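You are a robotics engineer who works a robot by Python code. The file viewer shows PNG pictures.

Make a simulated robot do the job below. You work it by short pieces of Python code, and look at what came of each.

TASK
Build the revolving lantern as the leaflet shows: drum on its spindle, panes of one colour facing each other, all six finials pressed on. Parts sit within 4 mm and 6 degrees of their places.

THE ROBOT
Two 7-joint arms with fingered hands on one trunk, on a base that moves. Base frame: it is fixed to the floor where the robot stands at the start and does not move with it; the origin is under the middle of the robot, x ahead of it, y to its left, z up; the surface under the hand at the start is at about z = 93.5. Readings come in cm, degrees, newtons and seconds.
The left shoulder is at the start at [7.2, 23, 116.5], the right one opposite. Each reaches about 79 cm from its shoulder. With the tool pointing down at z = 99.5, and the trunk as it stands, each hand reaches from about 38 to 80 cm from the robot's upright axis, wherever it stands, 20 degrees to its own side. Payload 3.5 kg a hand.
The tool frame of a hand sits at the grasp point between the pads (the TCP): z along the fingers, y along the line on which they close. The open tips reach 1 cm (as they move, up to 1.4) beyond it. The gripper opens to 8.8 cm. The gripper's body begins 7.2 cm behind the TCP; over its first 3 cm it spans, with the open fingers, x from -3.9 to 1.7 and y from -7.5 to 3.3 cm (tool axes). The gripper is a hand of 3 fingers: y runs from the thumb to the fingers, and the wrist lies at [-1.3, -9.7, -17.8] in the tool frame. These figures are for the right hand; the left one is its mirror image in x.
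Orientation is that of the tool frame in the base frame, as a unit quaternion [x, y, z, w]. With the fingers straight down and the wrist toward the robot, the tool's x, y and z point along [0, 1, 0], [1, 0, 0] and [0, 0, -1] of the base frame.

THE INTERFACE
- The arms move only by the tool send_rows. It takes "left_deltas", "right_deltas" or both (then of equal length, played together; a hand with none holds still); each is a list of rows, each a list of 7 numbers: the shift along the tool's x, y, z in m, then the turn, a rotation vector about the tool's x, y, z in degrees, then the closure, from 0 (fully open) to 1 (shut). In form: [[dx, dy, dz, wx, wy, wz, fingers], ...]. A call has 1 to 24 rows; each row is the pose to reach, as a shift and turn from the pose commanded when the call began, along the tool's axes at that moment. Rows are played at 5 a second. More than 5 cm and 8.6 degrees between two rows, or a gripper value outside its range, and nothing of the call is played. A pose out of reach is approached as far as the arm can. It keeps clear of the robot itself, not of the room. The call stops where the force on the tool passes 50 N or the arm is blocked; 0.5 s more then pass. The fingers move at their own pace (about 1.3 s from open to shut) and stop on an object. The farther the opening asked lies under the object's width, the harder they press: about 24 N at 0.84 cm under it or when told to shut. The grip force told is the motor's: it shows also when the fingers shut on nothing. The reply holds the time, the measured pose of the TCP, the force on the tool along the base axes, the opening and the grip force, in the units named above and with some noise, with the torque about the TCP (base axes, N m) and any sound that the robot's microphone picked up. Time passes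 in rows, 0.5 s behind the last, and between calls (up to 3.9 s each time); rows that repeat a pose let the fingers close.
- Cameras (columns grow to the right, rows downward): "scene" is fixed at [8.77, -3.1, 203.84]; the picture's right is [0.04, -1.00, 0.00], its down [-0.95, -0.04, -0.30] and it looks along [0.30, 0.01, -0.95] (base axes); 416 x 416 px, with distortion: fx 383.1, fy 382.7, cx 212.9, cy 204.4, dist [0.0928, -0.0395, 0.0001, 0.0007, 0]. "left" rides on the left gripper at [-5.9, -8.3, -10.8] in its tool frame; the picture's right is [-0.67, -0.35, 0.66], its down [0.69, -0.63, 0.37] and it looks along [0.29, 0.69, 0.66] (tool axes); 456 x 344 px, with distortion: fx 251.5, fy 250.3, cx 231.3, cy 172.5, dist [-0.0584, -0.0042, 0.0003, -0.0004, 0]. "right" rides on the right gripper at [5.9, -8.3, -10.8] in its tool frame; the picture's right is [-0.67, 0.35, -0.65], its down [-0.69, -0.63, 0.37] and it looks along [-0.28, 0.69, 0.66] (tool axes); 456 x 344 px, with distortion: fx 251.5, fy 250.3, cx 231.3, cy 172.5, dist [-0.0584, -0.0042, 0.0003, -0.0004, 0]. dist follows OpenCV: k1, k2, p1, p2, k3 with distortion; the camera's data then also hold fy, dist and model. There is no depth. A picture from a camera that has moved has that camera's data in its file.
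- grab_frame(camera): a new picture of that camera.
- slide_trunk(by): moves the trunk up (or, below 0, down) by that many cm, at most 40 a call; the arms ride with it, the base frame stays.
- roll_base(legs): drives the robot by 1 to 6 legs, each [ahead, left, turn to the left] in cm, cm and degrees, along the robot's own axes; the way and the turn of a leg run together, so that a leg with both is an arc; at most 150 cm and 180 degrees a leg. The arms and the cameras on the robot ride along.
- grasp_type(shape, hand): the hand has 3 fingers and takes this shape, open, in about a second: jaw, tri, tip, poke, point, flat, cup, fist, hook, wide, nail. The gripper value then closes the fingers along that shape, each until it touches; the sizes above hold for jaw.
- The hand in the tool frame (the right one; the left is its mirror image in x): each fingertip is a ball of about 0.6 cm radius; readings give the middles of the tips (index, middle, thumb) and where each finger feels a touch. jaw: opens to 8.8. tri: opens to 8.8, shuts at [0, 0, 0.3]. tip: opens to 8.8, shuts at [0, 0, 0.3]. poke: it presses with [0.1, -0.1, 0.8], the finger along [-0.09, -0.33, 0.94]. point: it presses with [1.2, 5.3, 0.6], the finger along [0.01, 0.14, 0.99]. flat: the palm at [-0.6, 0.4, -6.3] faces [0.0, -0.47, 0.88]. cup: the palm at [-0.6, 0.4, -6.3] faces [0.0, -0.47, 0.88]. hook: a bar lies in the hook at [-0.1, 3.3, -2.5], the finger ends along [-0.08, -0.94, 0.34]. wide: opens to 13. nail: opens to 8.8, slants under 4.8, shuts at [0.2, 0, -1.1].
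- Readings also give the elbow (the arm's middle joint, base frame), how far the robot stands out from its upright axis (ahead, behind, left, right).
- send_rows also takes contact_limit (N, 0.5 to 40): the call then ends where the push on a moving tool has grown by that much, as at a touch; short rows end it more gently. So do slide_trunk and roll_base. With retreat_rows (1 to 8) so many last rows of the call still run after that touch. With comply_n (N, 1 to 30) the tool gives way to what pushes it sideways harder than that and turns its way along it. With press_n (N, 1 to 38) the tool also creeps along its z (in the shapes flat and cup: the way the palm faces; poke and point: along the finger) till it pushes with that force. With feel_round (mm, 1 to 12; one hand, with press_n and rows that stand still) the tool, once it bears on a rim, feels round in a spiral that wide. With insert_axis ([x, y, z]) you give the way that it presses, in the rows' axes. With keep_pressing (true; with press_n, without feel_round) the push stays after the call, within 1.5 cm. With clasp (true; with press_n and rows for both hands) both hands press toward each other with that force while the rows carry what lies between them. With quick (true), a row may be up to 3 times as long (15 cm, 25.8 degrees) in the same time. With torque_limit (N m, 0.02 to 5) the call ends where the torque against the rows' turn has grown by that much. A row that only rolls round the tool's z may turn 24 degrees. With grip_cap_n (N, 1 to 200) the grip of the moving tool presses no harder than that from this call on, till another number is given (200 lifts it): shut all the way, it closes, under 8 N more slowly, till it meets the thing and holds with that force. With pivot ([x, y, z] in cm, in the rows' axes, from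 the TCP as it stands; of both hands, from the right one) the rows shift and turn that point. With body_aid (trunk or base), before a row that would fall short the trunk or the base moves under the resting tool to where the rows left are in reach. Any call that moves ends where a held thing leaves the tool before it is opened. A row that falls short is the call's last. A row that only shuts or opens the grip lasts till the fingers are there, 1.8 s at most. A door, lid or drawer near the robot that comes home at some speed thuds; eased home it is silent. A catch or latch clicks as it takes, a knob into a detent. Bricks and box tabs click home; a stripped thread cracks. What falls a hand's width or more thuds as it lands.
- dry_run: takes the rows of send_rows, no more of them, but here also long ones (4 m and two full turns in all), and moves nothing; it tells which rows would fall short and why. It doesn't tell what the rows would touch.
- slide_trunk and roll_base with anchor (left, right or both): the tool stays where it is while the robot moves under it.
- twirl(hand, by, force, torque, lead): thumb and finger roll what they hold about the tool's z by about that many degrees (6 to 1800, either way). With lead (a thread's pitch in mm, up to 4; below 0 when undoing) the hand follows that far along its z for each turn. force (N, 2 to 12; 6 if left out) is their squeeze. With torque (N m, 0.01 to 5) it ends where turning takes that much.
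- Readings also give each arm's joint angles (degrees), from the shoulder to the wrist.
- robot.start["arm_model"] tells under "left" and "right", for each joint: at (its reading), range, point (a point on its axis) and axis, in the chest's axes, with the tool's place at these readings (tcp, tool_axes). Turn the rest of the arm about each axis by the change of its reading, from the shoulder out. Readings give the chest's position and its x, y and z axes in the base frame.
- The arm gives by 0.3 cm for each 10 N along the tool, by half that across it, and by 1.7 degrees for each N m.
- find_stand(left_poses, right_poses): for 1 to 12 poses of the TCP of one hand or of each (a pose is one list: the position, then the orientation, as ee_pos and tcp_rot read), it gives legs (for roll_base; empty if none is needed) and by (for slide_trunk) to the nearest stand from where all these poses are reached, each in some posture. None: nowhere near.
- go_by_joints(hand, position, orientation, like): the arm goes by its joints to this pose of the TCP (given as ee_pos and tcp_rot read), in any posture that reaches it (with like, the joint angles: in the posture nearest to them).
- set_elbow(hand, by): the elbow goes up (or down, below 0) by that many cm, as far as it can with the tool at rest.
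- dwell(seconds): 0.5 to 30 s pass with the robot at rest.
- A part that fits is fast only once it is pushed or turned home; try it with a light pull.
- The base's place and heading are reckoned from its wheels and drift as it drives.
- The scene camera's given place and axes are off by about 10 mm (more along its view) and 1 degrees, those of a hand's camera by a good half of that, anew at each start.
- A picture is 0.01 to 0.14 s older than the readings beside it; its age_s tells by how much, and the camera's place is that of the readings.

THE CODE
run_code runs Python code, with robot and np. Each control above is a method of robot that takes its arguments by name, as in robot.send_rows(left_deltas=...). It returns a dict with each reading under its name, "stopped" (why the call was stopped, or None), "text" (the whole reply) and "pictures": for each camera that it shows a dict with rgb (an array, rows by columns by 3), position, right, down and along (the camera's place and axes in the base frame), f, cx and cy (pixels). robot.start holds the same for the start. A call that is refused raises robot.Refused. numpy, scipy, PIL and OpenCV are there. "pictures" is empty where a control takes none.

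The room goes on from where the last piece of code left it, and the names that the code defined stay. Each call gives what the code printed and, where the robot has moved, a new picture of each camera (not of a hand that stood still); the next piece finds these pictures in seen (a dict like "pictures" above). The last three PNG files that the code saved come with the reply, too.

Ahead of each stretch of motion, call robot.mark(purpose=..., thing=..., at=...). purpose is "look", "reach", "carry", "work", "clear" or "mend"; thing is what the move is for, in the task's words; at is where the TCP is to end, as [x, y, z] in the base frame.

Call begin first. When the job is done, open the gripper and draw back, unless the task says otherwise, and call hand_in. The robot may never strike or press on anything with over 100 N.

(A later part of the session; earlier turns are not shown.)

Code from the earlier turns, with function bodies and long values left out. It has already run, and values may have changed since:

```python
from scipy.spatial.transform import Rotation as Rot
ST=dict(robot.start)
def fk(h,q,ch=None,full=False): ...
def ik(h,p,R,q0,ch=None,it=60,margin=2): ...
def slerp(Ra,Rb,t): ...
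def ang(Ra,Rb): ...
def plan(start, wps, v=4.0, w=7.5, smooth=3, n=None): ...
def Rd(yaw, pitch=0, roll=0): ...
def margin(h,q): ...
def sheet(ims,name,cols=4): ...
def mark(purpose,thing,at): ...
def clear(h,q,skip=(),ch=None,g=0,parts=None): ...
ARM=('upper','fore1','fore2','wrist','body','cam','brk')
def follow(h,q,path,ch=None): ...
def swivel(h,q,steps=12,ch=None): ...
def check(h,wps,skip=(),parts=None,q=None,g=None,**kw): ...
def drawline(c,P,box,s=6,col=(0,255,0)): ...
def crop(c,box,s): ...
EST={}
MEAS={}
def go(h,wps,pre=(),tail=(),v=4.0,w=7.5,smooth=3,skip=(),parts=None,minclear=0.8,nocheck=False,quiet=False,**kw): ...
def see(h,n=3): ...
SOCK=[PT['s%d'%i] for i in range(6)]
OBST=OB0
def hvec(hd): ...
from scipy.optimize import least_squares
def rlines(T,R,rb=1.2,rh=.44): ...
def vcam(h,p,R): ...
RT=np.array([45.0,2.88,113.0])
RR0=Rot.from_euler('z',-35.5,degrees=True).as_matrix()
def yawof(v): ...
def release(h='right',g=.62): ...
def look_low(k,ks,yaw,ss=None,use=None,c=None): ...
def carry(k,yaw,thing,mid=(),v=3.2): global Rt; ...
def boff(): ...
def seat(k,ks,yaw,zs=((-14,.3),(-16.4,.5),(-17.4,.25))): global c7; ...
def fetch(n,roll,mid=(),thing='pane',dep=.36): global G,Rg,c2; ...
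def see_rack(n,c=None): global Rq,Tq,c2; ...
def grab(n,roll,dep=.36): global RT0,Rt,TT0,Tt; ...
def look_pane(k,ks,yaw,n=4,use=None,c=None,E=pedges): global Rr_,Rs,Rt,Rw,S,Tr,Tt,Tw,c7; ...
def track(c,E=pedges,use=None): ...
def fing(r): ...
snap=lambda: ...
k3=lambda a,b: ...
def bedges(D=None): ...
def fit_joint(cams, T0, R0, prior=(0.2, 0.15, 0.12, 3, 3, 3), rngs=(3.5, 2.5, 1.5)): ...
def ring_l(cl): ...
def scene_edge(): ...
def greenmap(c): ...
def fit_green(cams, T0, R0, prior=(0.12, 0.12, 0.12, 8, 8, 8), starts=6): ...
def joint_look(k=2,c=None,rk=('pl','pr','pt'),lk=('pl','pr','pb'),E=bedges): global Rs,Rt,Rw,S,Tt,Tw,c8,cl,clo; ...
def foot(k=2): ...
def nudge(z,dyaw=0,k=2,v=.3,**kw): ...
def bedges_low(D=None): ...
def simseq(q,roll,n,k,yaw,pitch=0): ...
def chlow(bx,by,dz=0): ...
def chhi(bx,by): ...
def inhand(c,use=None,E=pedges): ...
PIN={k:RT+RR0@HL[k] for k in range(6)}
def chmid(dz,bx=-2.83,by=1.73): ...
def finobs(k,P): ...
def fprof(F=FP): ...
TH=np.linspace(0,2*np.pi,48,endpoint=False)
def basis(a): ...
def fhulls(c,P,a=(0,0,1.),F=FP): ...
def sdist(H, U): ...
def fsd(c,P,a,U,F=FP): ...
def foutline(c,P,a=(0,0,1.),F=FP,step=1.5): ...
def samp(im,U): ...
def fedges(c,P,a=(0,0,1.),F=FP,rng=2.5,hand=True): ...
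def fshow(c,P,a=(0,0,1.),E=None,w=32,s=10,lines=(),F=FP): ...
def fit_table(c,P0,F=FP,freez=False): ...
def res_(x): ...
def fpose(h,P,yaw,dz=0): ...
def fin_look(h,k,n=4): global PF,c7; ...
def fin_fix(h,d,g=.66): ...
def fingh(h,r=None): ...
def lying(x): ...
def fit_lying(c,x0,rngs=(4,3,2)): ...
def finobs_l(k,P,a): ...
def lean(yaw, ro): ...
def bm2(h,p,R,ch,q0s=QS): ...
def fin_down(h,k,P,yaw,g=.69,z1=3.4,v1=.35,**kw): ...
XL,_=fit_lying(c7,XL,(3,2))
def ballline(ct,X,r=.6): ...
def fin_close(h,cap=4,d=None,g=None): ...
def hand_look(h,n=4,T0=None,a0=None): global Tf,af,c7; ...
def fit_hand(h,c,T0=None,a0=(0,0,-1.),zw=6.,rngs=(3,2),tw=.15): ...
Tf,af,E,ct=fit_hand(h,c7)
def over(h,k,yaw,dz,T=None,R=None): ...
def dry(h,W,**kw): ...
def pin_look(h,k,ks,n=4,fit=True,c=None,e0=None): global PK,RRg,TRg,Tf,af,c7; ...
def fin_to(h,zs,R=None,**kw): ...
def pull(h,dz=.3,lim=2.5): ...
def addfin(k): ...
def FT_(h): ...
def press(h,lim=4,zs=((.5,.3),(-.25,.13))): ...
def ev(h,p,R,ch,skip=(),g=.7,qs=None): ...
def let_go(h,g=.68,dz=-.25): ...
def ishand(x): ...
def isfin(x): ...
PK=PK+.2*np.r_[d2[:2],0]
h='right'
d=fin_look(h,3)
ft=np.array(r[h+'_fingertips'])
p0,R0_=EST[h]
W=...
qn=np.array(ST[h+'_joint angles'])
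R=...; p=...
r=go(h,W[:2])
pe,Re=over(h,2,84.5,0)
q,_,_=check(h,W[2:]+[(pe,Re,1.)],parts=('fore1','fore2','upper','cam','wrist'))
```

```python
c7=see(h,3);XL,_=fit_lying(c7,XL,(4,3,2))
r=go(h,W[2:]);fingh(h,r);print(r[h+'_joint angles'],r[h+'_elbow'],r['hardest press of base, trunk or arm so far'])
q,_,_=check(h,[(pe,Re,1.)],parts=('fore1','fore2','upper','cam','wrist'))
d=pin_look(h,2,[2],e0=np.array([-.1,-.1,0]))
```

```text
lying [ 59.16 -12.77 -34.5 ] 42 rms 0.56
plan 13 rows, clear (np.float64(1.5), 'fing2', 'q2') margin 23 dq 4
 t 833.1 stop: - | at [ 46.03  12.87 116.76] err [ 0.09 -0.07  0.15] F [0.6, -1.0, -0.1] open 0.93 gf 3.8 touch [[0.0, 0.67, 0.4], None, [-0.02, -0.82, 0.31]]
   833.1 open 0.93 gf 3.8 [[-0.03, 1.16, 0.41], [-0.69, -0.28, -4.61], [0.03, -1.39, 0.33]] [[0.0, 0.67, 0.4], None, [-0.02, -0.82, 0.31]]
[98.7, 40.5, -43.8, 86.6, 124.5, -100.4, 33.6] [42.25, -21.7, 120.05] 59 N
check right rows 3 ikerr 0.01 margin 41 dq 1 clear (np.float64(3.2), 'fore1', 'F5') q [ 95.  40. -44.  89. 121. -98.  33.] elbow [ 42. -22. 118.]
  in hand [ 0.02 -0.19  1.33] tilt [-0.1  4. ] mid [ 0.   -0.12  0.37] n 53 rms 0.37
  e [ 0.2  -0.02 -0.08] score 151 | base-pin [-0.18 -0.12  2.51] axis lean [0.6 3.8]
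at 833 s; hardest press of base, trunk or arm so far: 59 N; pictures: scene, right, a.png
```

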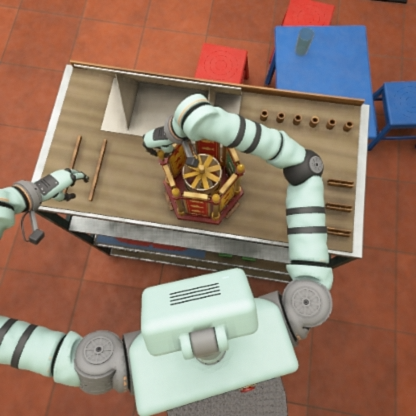

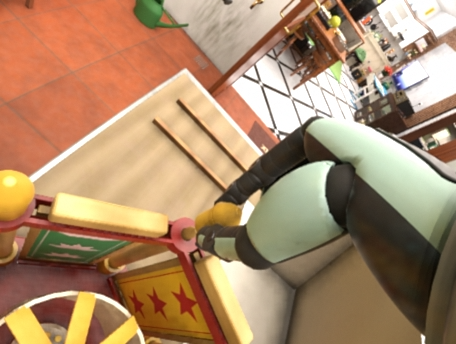

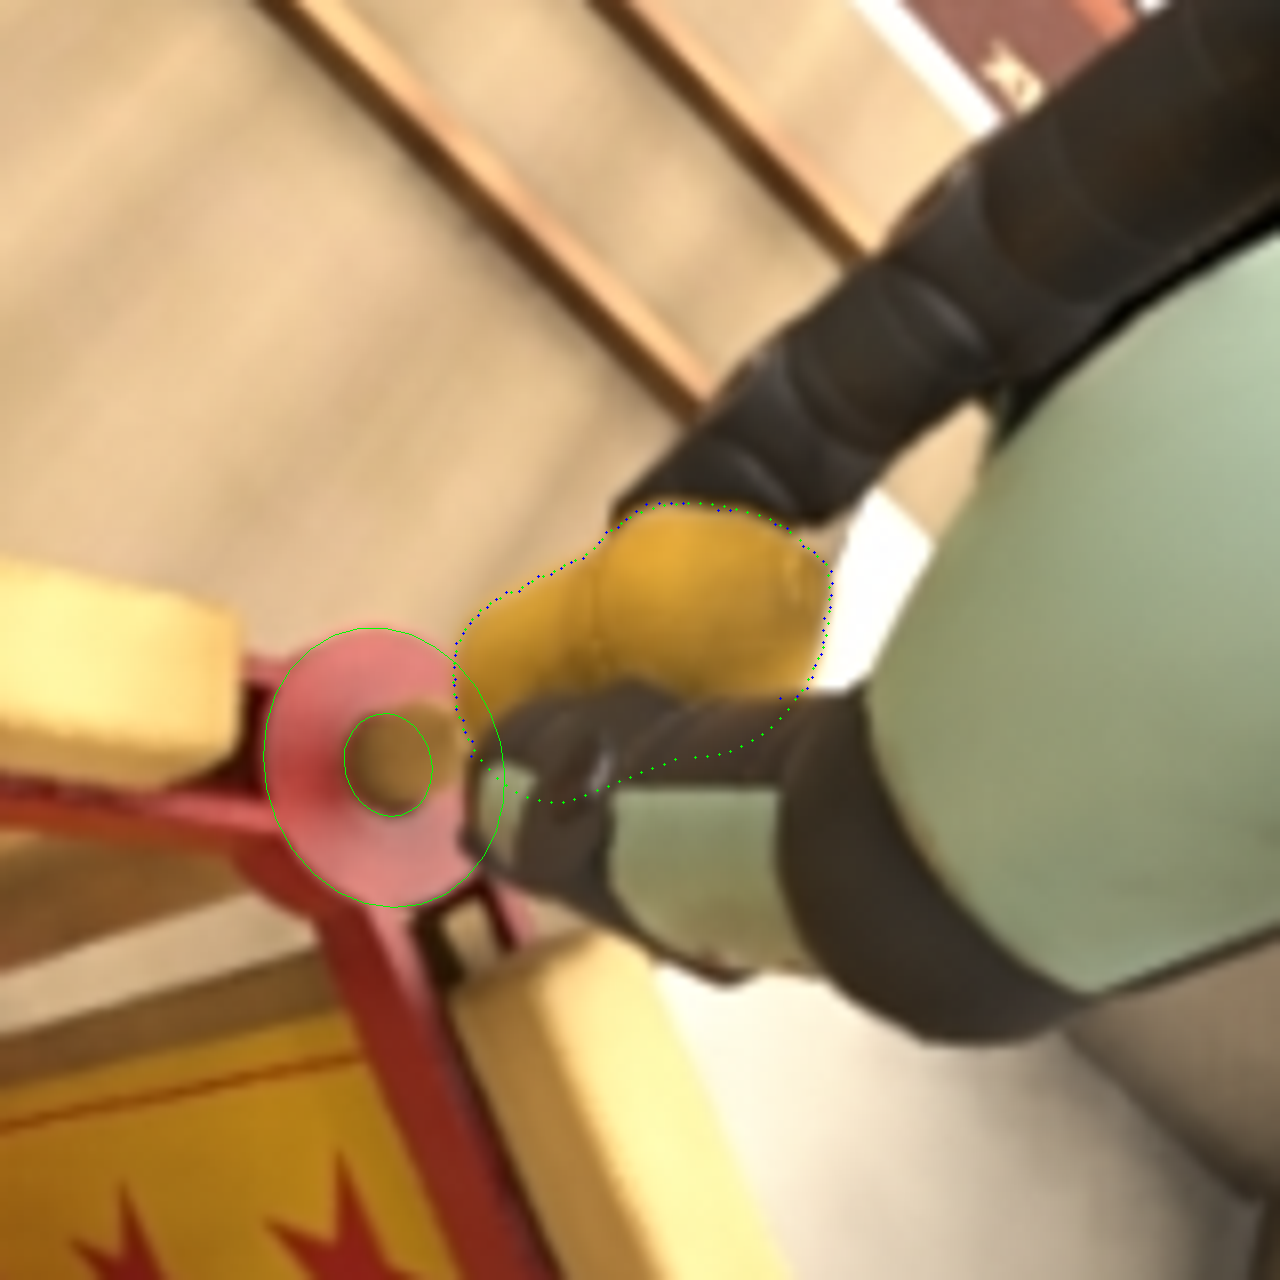

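```python
def upright(h,f=1.):
    R=MEAS[h][1];a=R@af;w=np.cross(a,[0,0,1.]);return Rot.from_rotvec(w*f).as_matrix()@R
mark('carry','finial',PK+[0,0,3])
r=fin_to(h,[(1.75,.3)],R=upright(h,.7),contact_limit=2.5,smooth=2);fingh(h,r)
d=pin_look(h,2,[2],e0=np.array([.1,0,0]))
cl=see('left',4);crop(cl,(225,30,345,150),9).save('b.png')
```

```text
t 834.3 stop: - | at [ 46.09  12.83 115.98] err [-0.11 -0.11 -0.02] F [-0.8, 0.0, -0.3] open 0.93 gf 3.9 touch [[0.03, 0.73, 0.39], None, [0.0, -0.89, 0.33]]
   834.3 open 0.93 gf 3.9 [[-0.03, 1.16, 0.41], [-0.69, -0.28, -4.61], [0.03, -1.39, 0.33]] [[0.03, 0.73, 0.39], None, [0.0, -0.89, 0.33]]
  in hand [ 0.02 -0.19  1.34] tilt [0.2 4.4] mid [ 0.   -0.12  0.37] n 53 rms 0.43
  e [ 0.05 -0.12  0.01] score 151 | base-pin [ 0.05 -0.01  1.63] axis lean [0.  1.8]
at 834 s; hardest press of base, trunk or arm so far: 59 N; pictures: scene, right, a.png, b.png
```

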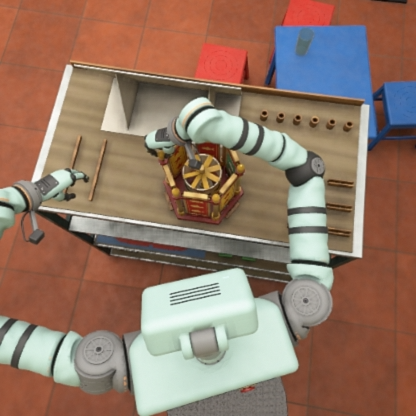

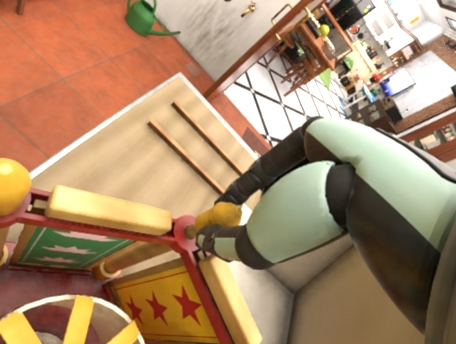

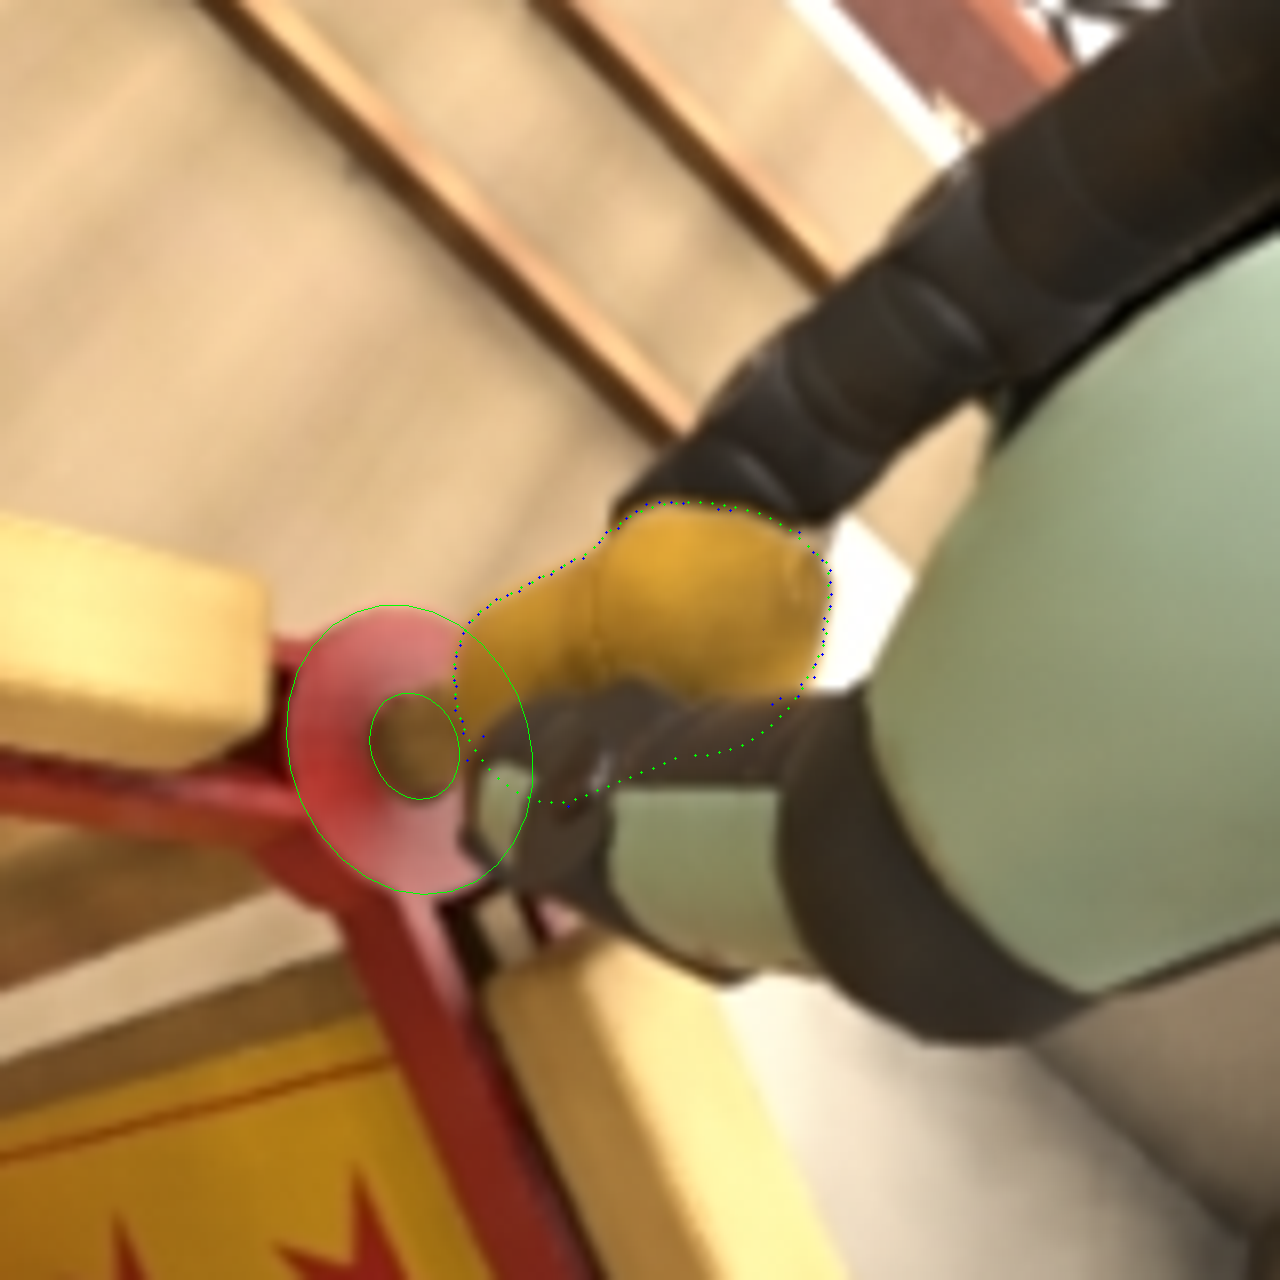

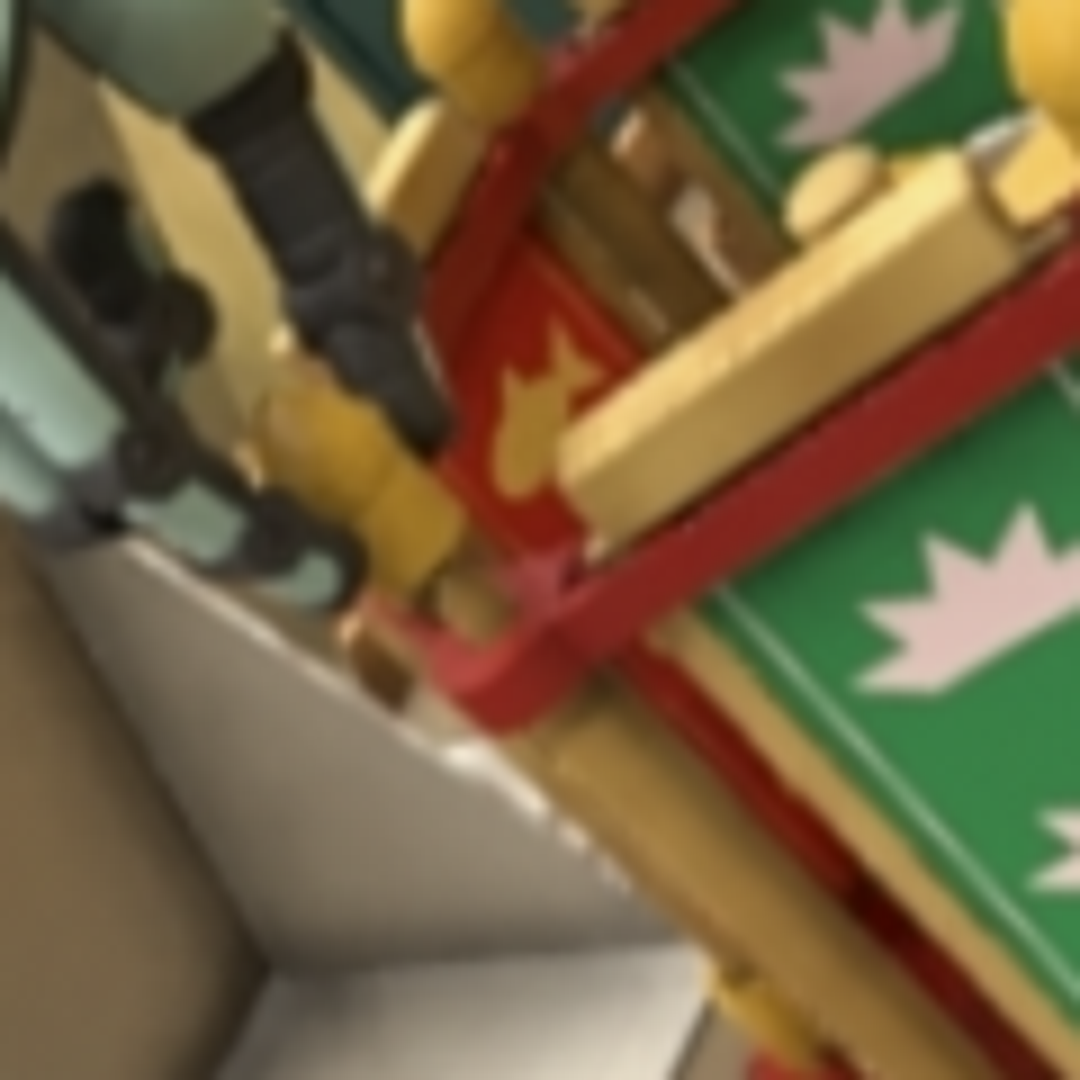

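```python
PK=PK+[.03,0,0]
r=press(h,zs=((.5,.3),(-.25,.13)))
cA=see('left',4)
if 'snap' in r['text']:
    r=pull(h,.45);cl=see('left',4)
else: cl=cA
sheet([crop(cA,(225,30,345,150),8),crop(cl,(225,30,345,150),8)],'a.png',2)
```

```text
t 837.0 stop: stopped in row 11 (right hand): the force on the tool changed by as much as | at [ 46.14  12.96 114.31] err [0.07 0.12 0.21] F [1.0, 0.2, 0.3] open 0.93 gf 3.3 touch [[-0.05, 0.69, 0.35], None, [0.03, -0.84, 0.29]]
  | heard: snap
   837.0 open 0.93 gf 3.3 [[-0.03, 1.16, 0.41], [-0.69, -0.28, -4.61], [0.03, -1.39, 0.33]] [[-0.05, 0.69, 0.35], None, [0.03, -0.84, 0.29]]
  mean None
 pull: rose [ 0.18 -0.1   0.3 ] stop - F [0.4, 1.0, -1.9] mean [-0.02, 0.19, -1.51] []
   838.0 open 0.92 gf 4.1 [[-0.03, 1.16, 0.41], [-0.69, -0.28, -4.61], [0.03, -1.39, 0.33]] [[0.03, 0.74, 0.41], None, [0.04, -0.94, 0.34]]
at 838 s; hardest press of base, trunk or arm so far: 59 N; pictures: scene, right, a.png
```

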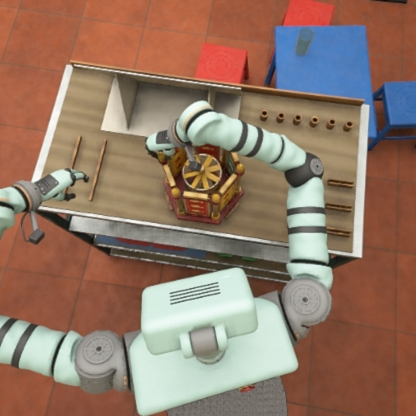

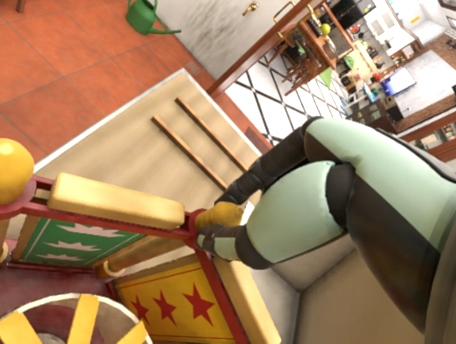

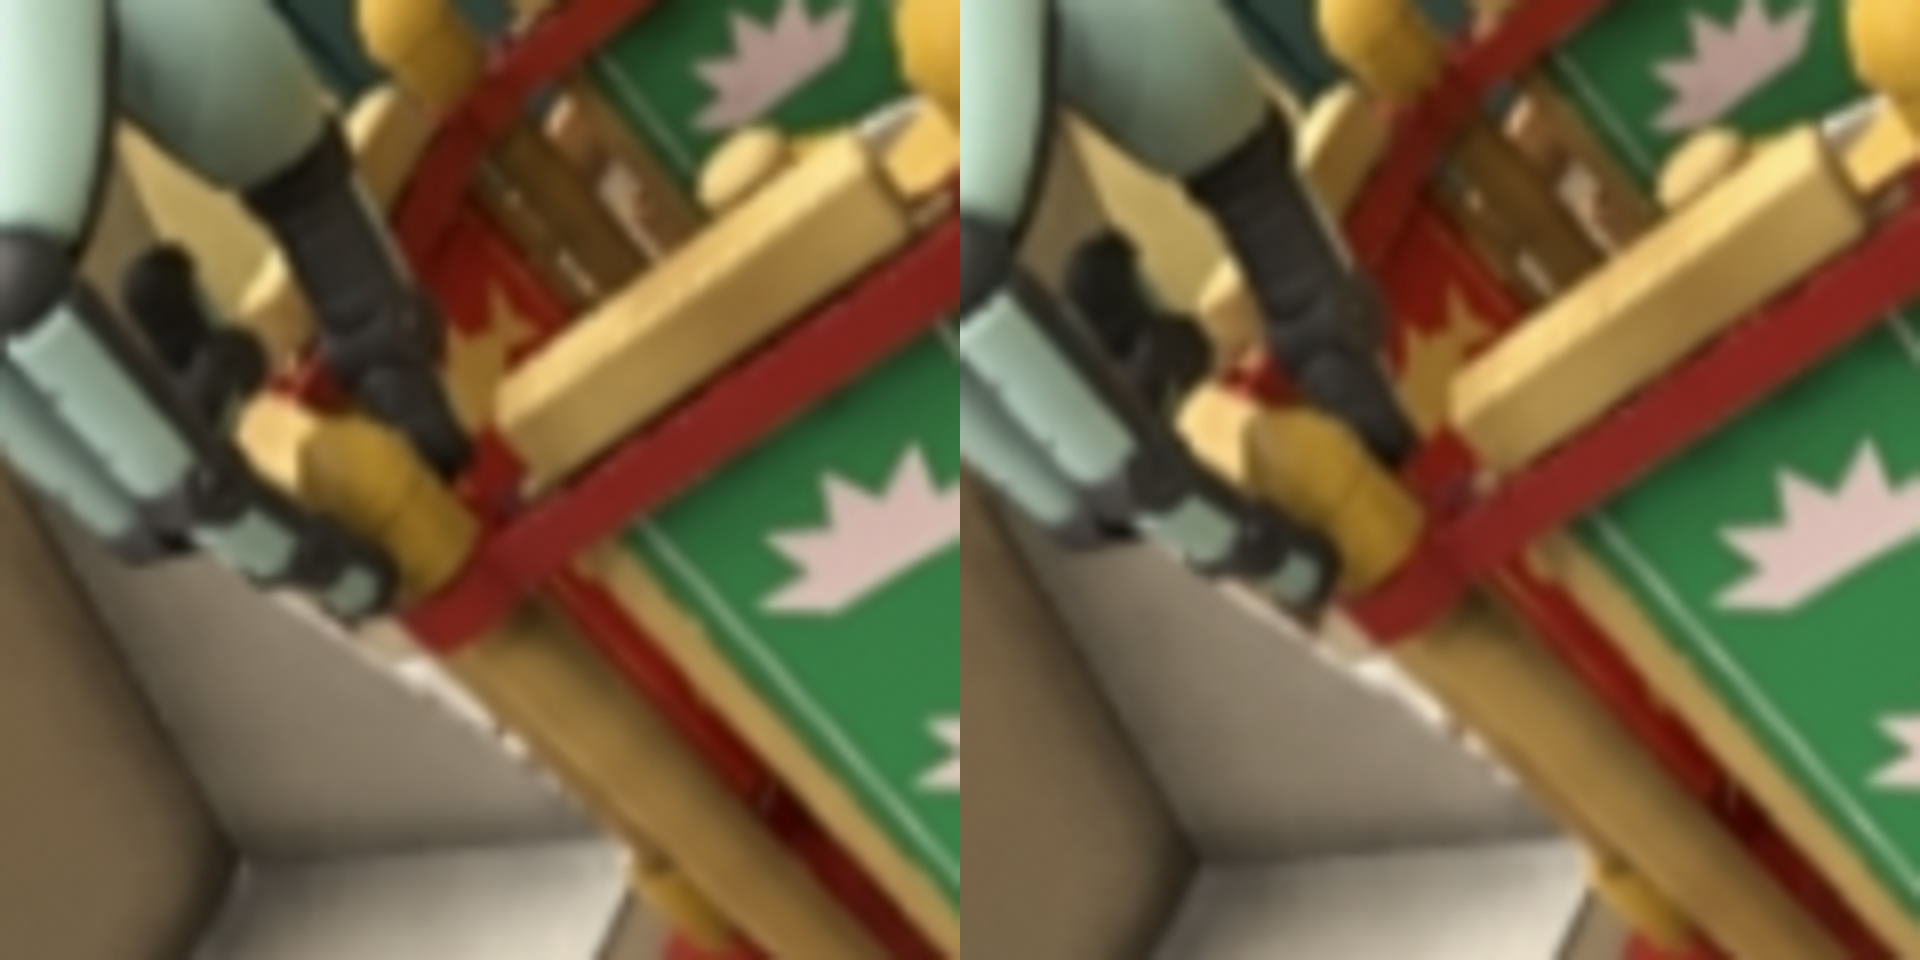

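```python
r=let_go(h,dz=-.5);ft=r[h+'_fingertips'];assert ft[0][1]-ft[2][1]>3.3
addfin(2)
PL,AL=lying(XL);finobs_l(0,PL,AL);GP=np.array([.02,-.12,.33])
qn=np.array(ST[h+'_joint angles'])
for ro in(40,45,50,55):
    R=lean(XL[2]+90,-ro);p=PL+.85*AL-R@GP
    f=follow(h,qn,plan((*EST[h],.68),[(EST[h][0]+[0,0,5],EST[h][1],.68),(np.r_[55,-12,121.],slerp(EST[h][1],R,.3),.68),(p+[0,0,6],R,.68),(p,R,.68)]));q=f[-1][0]
    print(ro,q.round(),round(margin(h,q)),'err %.2f'%max(e for _,e,_ in f),clear(h,q,('f0',),g=.7),clear(h,q,('f0','hs'),g=.7),clear(h,q,('f0',),g=.7,parts=ARM),fk(h,q,full=True)[2][3].round())
ims=[];c7=see(h,2)
for y,ro in((42,42),(30,42),(42,35)):
    R=lean(y,ro);p=PIN[1]+[0,0,2.3+.85]-R@GP;cv=vcam(h,p,R);cv['rgb']=c7['rgb']
    L_=[l for l in rlines(RT,RR0) if np.all((l-cv['position'])@cv['along']>.6*np.linalg.norm(l-cv['position'],axis=1))]
    for k in(0,1,5):
        a,b=PIN[k],PIN[(k+1)%6];u=(b-a)/10;n=np.cross([0,0,1],u)
        l=np.array([a+1.9*u+.6*n,a+1.9*u-.6*n,b-1.9*u-.6*n,b-1.9*u+.6*n,a+1.9*u+.6*n])+[0,0,1.4];l=np.concatenate([np.linspace(l[i],l[i+1],8) for i in range(4)])
        l=l[(l-cv['position'])@cv['along']>.6*np.linalg.norm(l-cv['position'],axis=1)]
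        if len(l)>1:L_.append(l)
    L_+=[np.array([PIN[k],PIN[k]+[0,0,1.35 if k==1 else 3.1]]) for k in(0,1)]+[SOCK[k]+1.18*np.c_[np.cos(TH),np.sin(TH),0*TH] for k in(0,1)]
    ims.append(drawline(cv,L_,(0,0,456,344),2));print(y,ro,cv['position'].round(1))
sheet(ims,'a.png',2)
```

```text
   839.7 open 2.49 gf 0.1 [[0.03, 2.14, 0.42], [-0.72, -0.46, -4.02], [-0.01, -2.13, 0.36]] None
[]
40 [ 57.  59. -31.  62. 146. -96.  10.] 18 err 0.02 (np.float64(-0.0), 'thumb2', 'hs') (np.float64(2.4), 'body', 'c1') (np.float64(2.4), 'body', 'c1') [ 38. -37. 106.]
45 [ 58.  58. -32.  57. 152. -99.  10.] 12 err 0.02 (np.float64(0.1), 'thumb2', 'hs') (np.float64(1.7), 'body', 'c1') (np.float64(1.7), 'body', 'c1') [ 38. -37. 106.]
50 [  59.   56.  -33.   52.  157. -103.   11.] 7 err 0.02 (np.float64(0.2), 'thumb2', 'hs') (np.float64(0.9), 'body', 'c1') (np.float64(0.9), 'body', 'c1') [ 38. -36. 106.]
55 [  60.   53.  -31.   46.  161. -108.   13.] 3 err 0.02 (np.float64(0.2), 'body', 'c1') (np.float64(0.2), 'body', 'c1') (np.float64(0.2), 'body', 'c1') [ 39. -34. 106.]
42 42 [ 40.2  10.3 120.8]
30 42 [ 41.2  13.1 120.8]
42 35 [ 40.6   9.8 122.2]
at 840 s; hardest press of base, trunk or arm so far: 59 N; pictures: scene, right, a.png
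```

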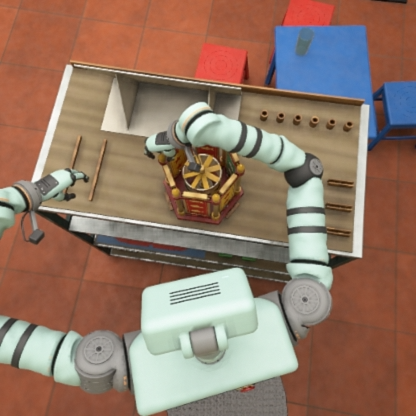

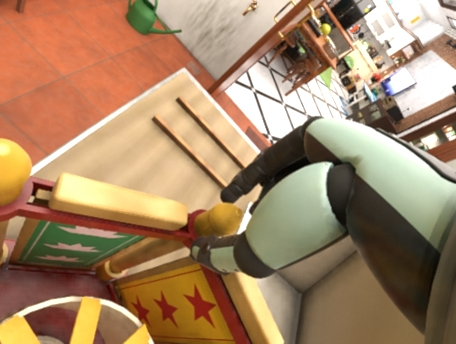

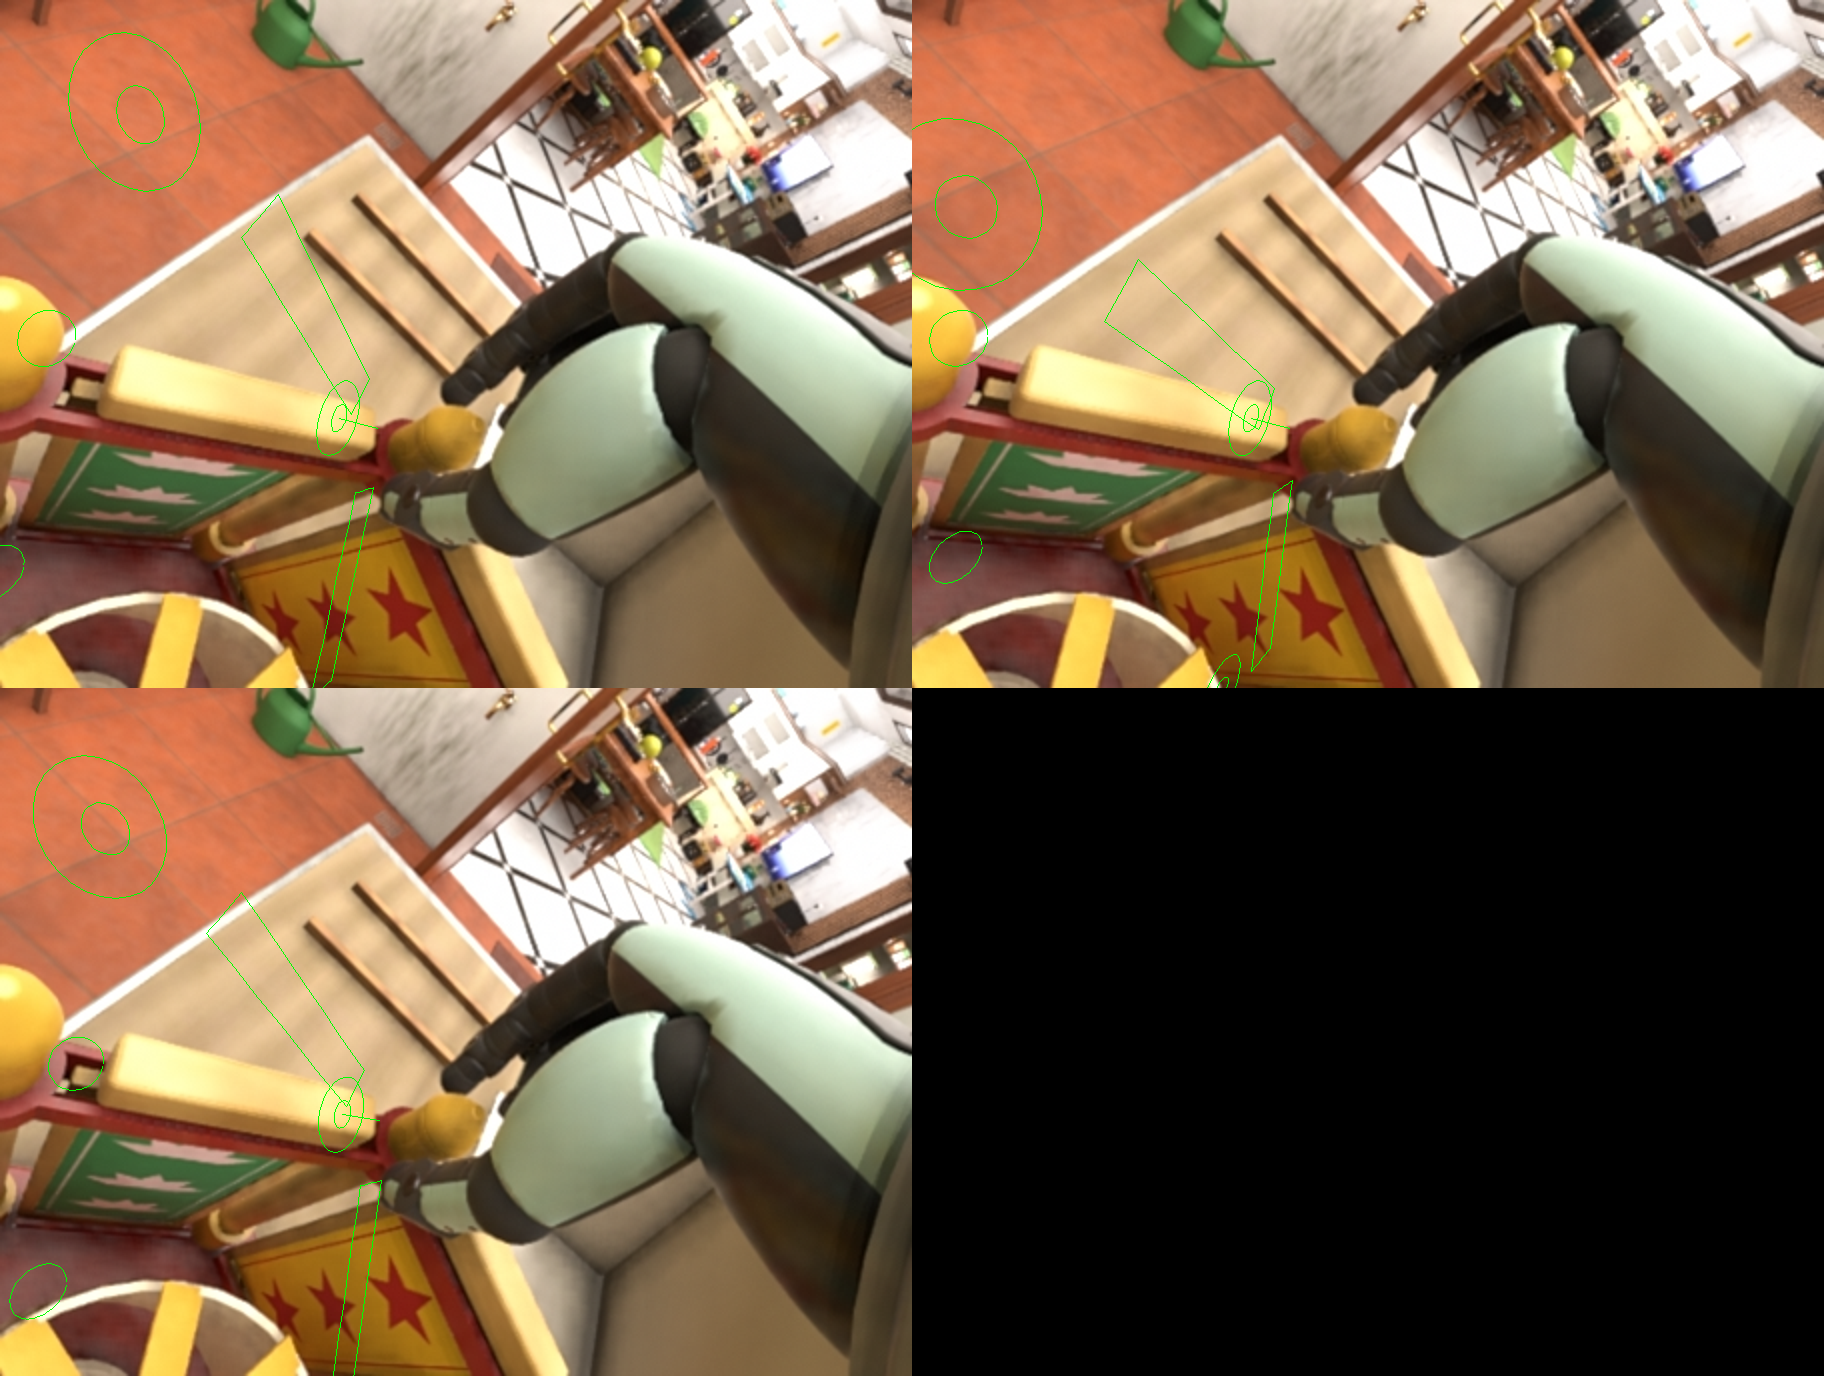

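```python
RO=46;YL=XL[2]+90
def lpose(P,A,dz=0,s=.85,ro=None): R=lean(yawof(A)+90,-(ro or RO));return P+s*A+[0,0,dz]-R@GP,R
p0,R0_=EST[h];p,R=lpose(PL,AL,4.5)
W=[(p0+[0,0,4.5],R0_,.68,1.5),(np.r_[48,2,121.],Rd(75),.7),(np.r_[55,-12,120.],slerp(Rd(65),R,.25),.73),(p+[0,-1,5],R,.73),(p,R,.73,2.)]
q,_,_=check(h,W,skip=('F2','q2','ring','p1','p2'))
pg,Rg=lpose(PL,AL);qg,e=ik(h,pg,Rg,q);print(qg.round())
for a in swivel(h,qg,4):
    R2=lean(42,90-RO);p2=PIN[1]+[0,0,.85]-R2@GP
    path=plan((pg,Rg,1),[(pg+[0,0,5],Rg,1),(np.r_[55,-12,121.],lean(50,0),1),(p2+[-2,0,6],R2,1),(p2,R2,1)]);f=follow(h,a,path)
    print(a.round(),round(margin(h,a)),fk(h,a,full=True)[2][3].round(),clear(h,a,('f0',),g=.7,parts=ARM),'| path',round(min(margin(h,x) for x,_,_ in f[3:])),min(clear(h,x,('c1',),g=.84,parts=ARM) for x,_,_ in f),f[-1][0].round())
```

```text
check right rows 19 ikerr 0.02 margin 6 dq 6 clear (np.float64(2.5), 'thumb2', 'hs') q [  62.   60.  -33.   58.  156. -102.   15.] elbow [ 38. -37. 108.]
[ 59.  58. -33.  56. 153. -99.  10.]
[ 63.  62. -47.  56. 162. -93.   3.] 2 [ 38. -37. 109.] (np.float64(1.5), 'body', 'c1') | path 11 (np.float64(1.4), 'cam', 'F3') [ 116.   42.  -78.   97.   97. -119.   77.]
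[ 63.  62. -47.  56. 162. -93.   3.] 2 [ 38. -37. 109.] (np.float64(1.5), 'body', 'c1') | path 11 (np.float64(1.4), 'cam', 'F3') [ 116.   42.  -78.   97.   97. -119.   77.]
[ 63.  62. -47.  56. 162. -93.   3.] 2 [ 38. -37. 109.] (np.float64(1.5), 'body', 'c1') | path 11 (np.float64(1.4), 'cam', 'F3') [ 116.   42.  -78.   97.   97. -119.   77.]
[ 61.  60. -41.  56. 158. -96.   6.] 6 [ 38. -37. 108.] (np.float64(1.5), 'body', 'c1') | path 14 (np.float64(1.4), 'cam', 'F3') [ 114.   41.  -76.   97.   97. -121.   77.]
[ 59.  58. -33.  56. 153. -99.  10.] 11 [ 38. -36. 106.] (np.float64(1.5), 'body', 'c1') | path 17 (np.float64(1.4), 'cam', 'F3') [ 111.   40.  -72.   96.   96. -125.   78.]
[  57.   54.  -25.   56.  148. -104.   14.] 16 [ 38. -36. 105.] (np.float64(1.5), 'body', 'c1') | path 21 (np.float64(1.4), 'cam', 'F3') [ 108.   39.  -68.   96.   96. -129.   78.]
[  55.   51.  -17.   56.  143. -109.   18.] 21 [ 38. -35. 104.] (np.float64(1.5), 'body', 'c1') | path 24 (np.float64(1.4), 'cam', 'F3') [ 105.   38.  -64.   96.   96. -133.   79.]
[  54.   47.   -9.   56.  139. -115.   21.] 25 [ 38. -34. 102.] (np.float64(1.5), 'body', 'c1') | path 24 (np.float64(1.1), 'fore1', 'F5') [ 102.   36.  -60.   96.   95. -138.   79.]
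[  54.   43.   -1.   56.  135. -121.   25.] 29 [ 38. -33. 101.] (np.float64(1.5), 'body', 'c1') | path 20 (np.float64(-0.0), 'fore1', 'F5') [ 100.   35.  -56.   96.   95. -142.   80.]
at 840 s; hardest press of base, trunk or arm so far: 59 N; pictures: none, as the robot has not moved
```

```python
qe=np.array([111,40,-72,96,96,-125,78.])
for ro in(40,44,48):
    o=[]
    for y in(26,30,34,38,42):
        R2=lean(y,ro);p2=PIN[1]+[0,0,.85]-R2@GP;q,e=ik(h,p2,R2,qe);c_=clear(h,q,(),g=.84,parts=ARM);o.append((y,round(margin(h,q)),float(c_[0]),c_[1],c_[2],float(clear(h,q,(),g=.84,parts=('fore1','fore2'))[0])))
    print(ro,o)
dry(h,W)
```

```text
40 [(26, 31, 3.2, 'cam', 'F2', 5.7), (30, 33, 3.1, 'cam', 'p2', 5.3), (34, 36, 2.7, 'cam', 'p2', 5.1), (38, 39, 2.6, 'cam', 'p2', 4.9), (42, 41, 2.1, 'cam', 'F3', 4.7)]
44 [(26, 29, 2.8, 'body', 'F2', 5.6), (30, 31, 2.5, 'cam', 'p2', 5.3), (34, 34, 2.1, 'cam', 'p2', 5.0), (38, 36, 1.9, 'cam', 'p2', 4.7), (42, 39, 1.4, 'cam', 'F3', 4.4)]
48 [(26, 27, 2.2, 'body', 'F2', 5.6), (30, 29, 2.0, 'cam', 'p2', 5.2), (34, 31, 1.5, 'cam', 'p2', 4.8), (38, 34, 1.2, 'cam', 'p2', 4.5), (42, 37, 0.9, 'cam', 'F3', 4.2)]
every row is in reach
right fingertips at the last pose, as now bent (base frame): [[61.0, -11.5, 99.8], [62.6, -15.6, 102.3], [58.7, -15.0, 99.8]]
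at 840 s; hardest press of base, trunk or arm so far: 59 N; pictures: scene
```

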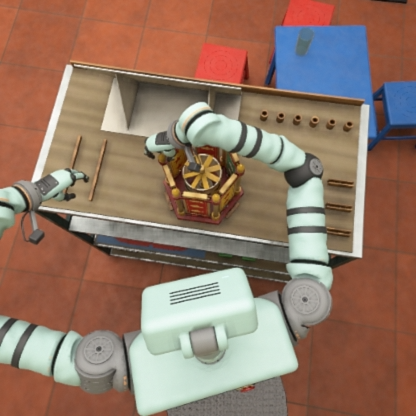

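```python
mark('mend','finial',p)
r=go(h,W,skip=('F2','q2','ring','p1','p2'),minclear=1.5);print(r[h+'_joint angles'],r[h+'_elbow'],ang(R,MEAS[h][1]))
c7=see(h,4);xl,E=fit_lying(c7,XL,(5,3,2))
hsx=np.array([57.6,-16.7,96.9])
fshow(c7,*lying(xl),E,w=75,s=8,lines=[hsx+1.1*np.c_[np.cos(TH),np.sin(TH),0*TH]]).save('a.png')
```

```text
plan 20 rows, clear (np.float64(2.5), 'thumb2', 'hs') margin 6 dq 6
 t 844.8 stop: - | at [ 60.16 -13.4   99.92] err [ 0.02 -0.11 -0.1 ] F [0.4, -0.8, -0.2] open 2.17 gf 0.0 touch None
[60.1, 58.1, -26.7, 58.8, 152.2, -105.2, 18.9] [38.64, -36.82, 107.3] 0.37227498527840713
  lying [ 59.24 -12.96 -30.44] 26 rms 0.29
at 845 s; hardest press of base, trunk or arm so far: 59 N; pictures: scene, right, a.png
```

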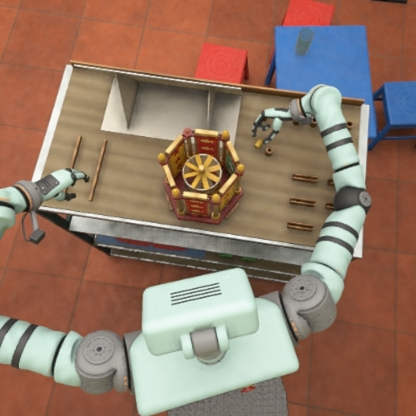

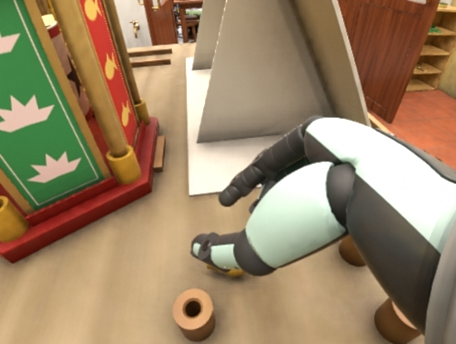

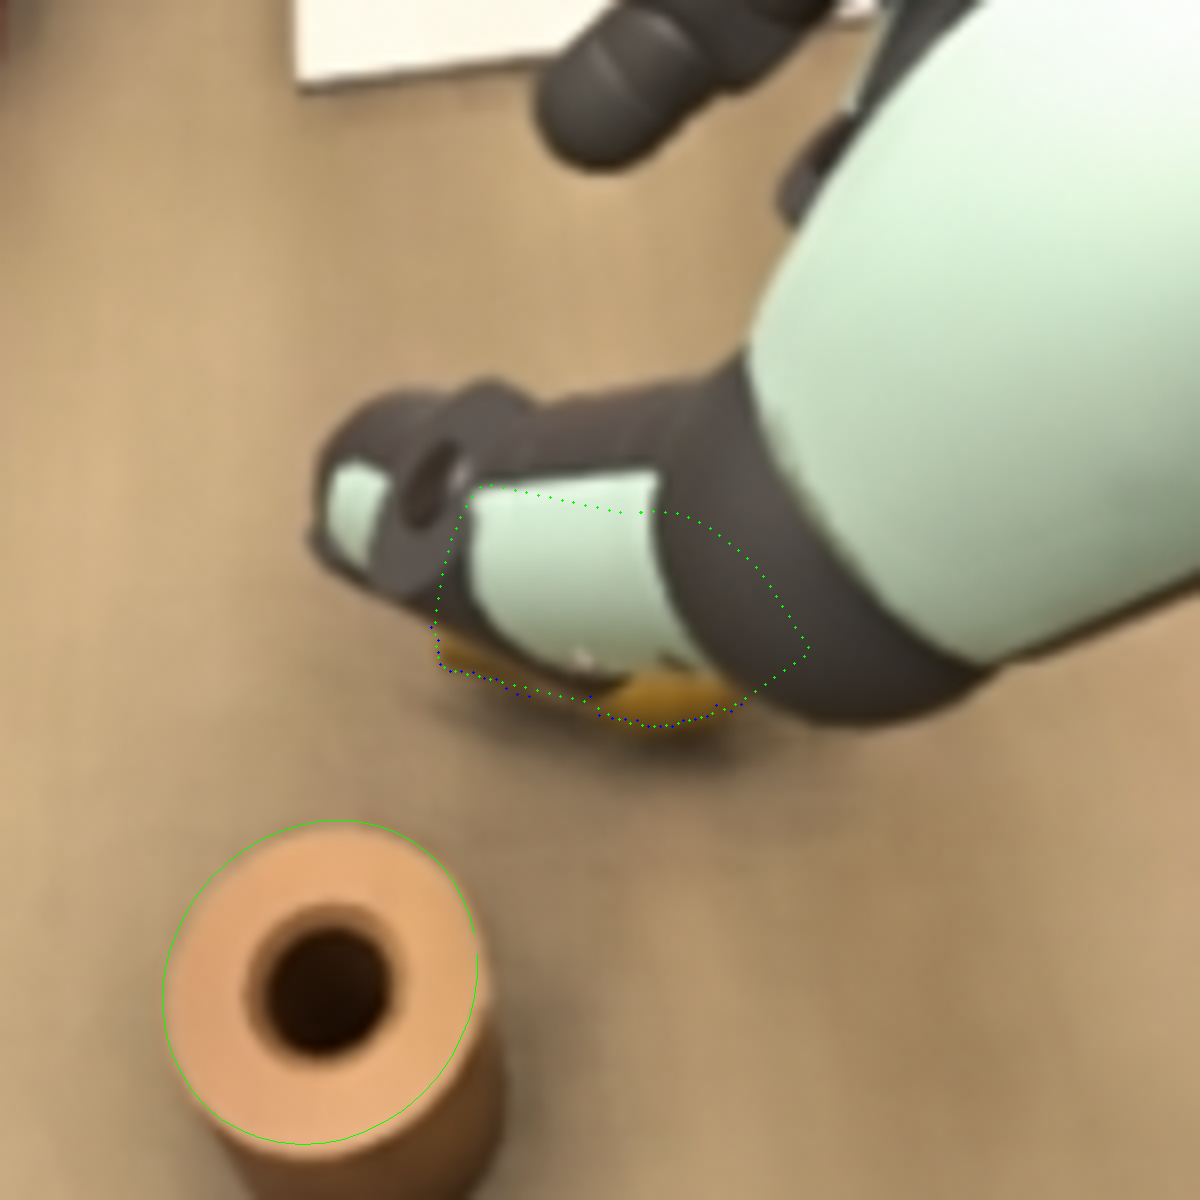

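```python
XL=np.array([59.25,-12.93,-33.]);PL,AL=lying(XL)
EST[h]=MEAS[h];p,R=lpose(PL,AL,1.3)
mark('mend','finial',p)
r=go(h,[(p+[0,0,1],R,.73,1.),(p,R,.73,.5)],nocheck=True,contact_limit=2.5)
def lie_look(n=4,rngs=(4,3,2)):
    global c7,XL,PL,AL
    c7=see(h,n);XL,E=fit_lying(c7,XL,rngs);PL,AL=lying(XL);p,R=MEAS[h];G=p+R@GP;u=hvec(XL[2]);v=hvec(XL[2]+90);dd=G-PL
    s=least_squares(lambda x:fsd(c7,PL+x[:3],Rot.from_euler('z',x[3],degrees=True).as_matrix()@AL,E[:,:2])*E[:,2],np.zeros(4),loss='soft_l1',f_scale=.4,x_scale=[.1,.1,.1,2],diff_step=None)
    print('  pinch point: along %.2f across %.2f above axis %.2f'%(dd@u,dd@v,dd[2]-.046),'yaw err %.1f'%(yawof(R[:,1])-XL[2]-90),'free shift',s.x.round(2),ST[h+'_fingertips'])
    fshow(c7,PL,AL,E,w=55,s=11).save('a.png')
lie_look()
```

```text
t 846.8 stop: - | at [ 60.14 -13.26  96.98] err [-0.1   0.17  0.16] F [-0.5, 0.2, 0.1] open 2.17 gf 0.1 touch None
  lying [ 59.29 -12.71 -33.41] 31 rms 0.21
  pinch point: along 0.76 across -0.12 above axis 1.46 yaw err 0.2 free shift [-0.01 -0.15  0.2  -0.24] [[0.01, 1.68, 0.37], [-0.75, -0.27, -4.02], [0.0, -1.92, 0.26]]
at 847 s; hardest press of base, trunk or arm so far: 59 N; pictures: scene, right, a.png
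```

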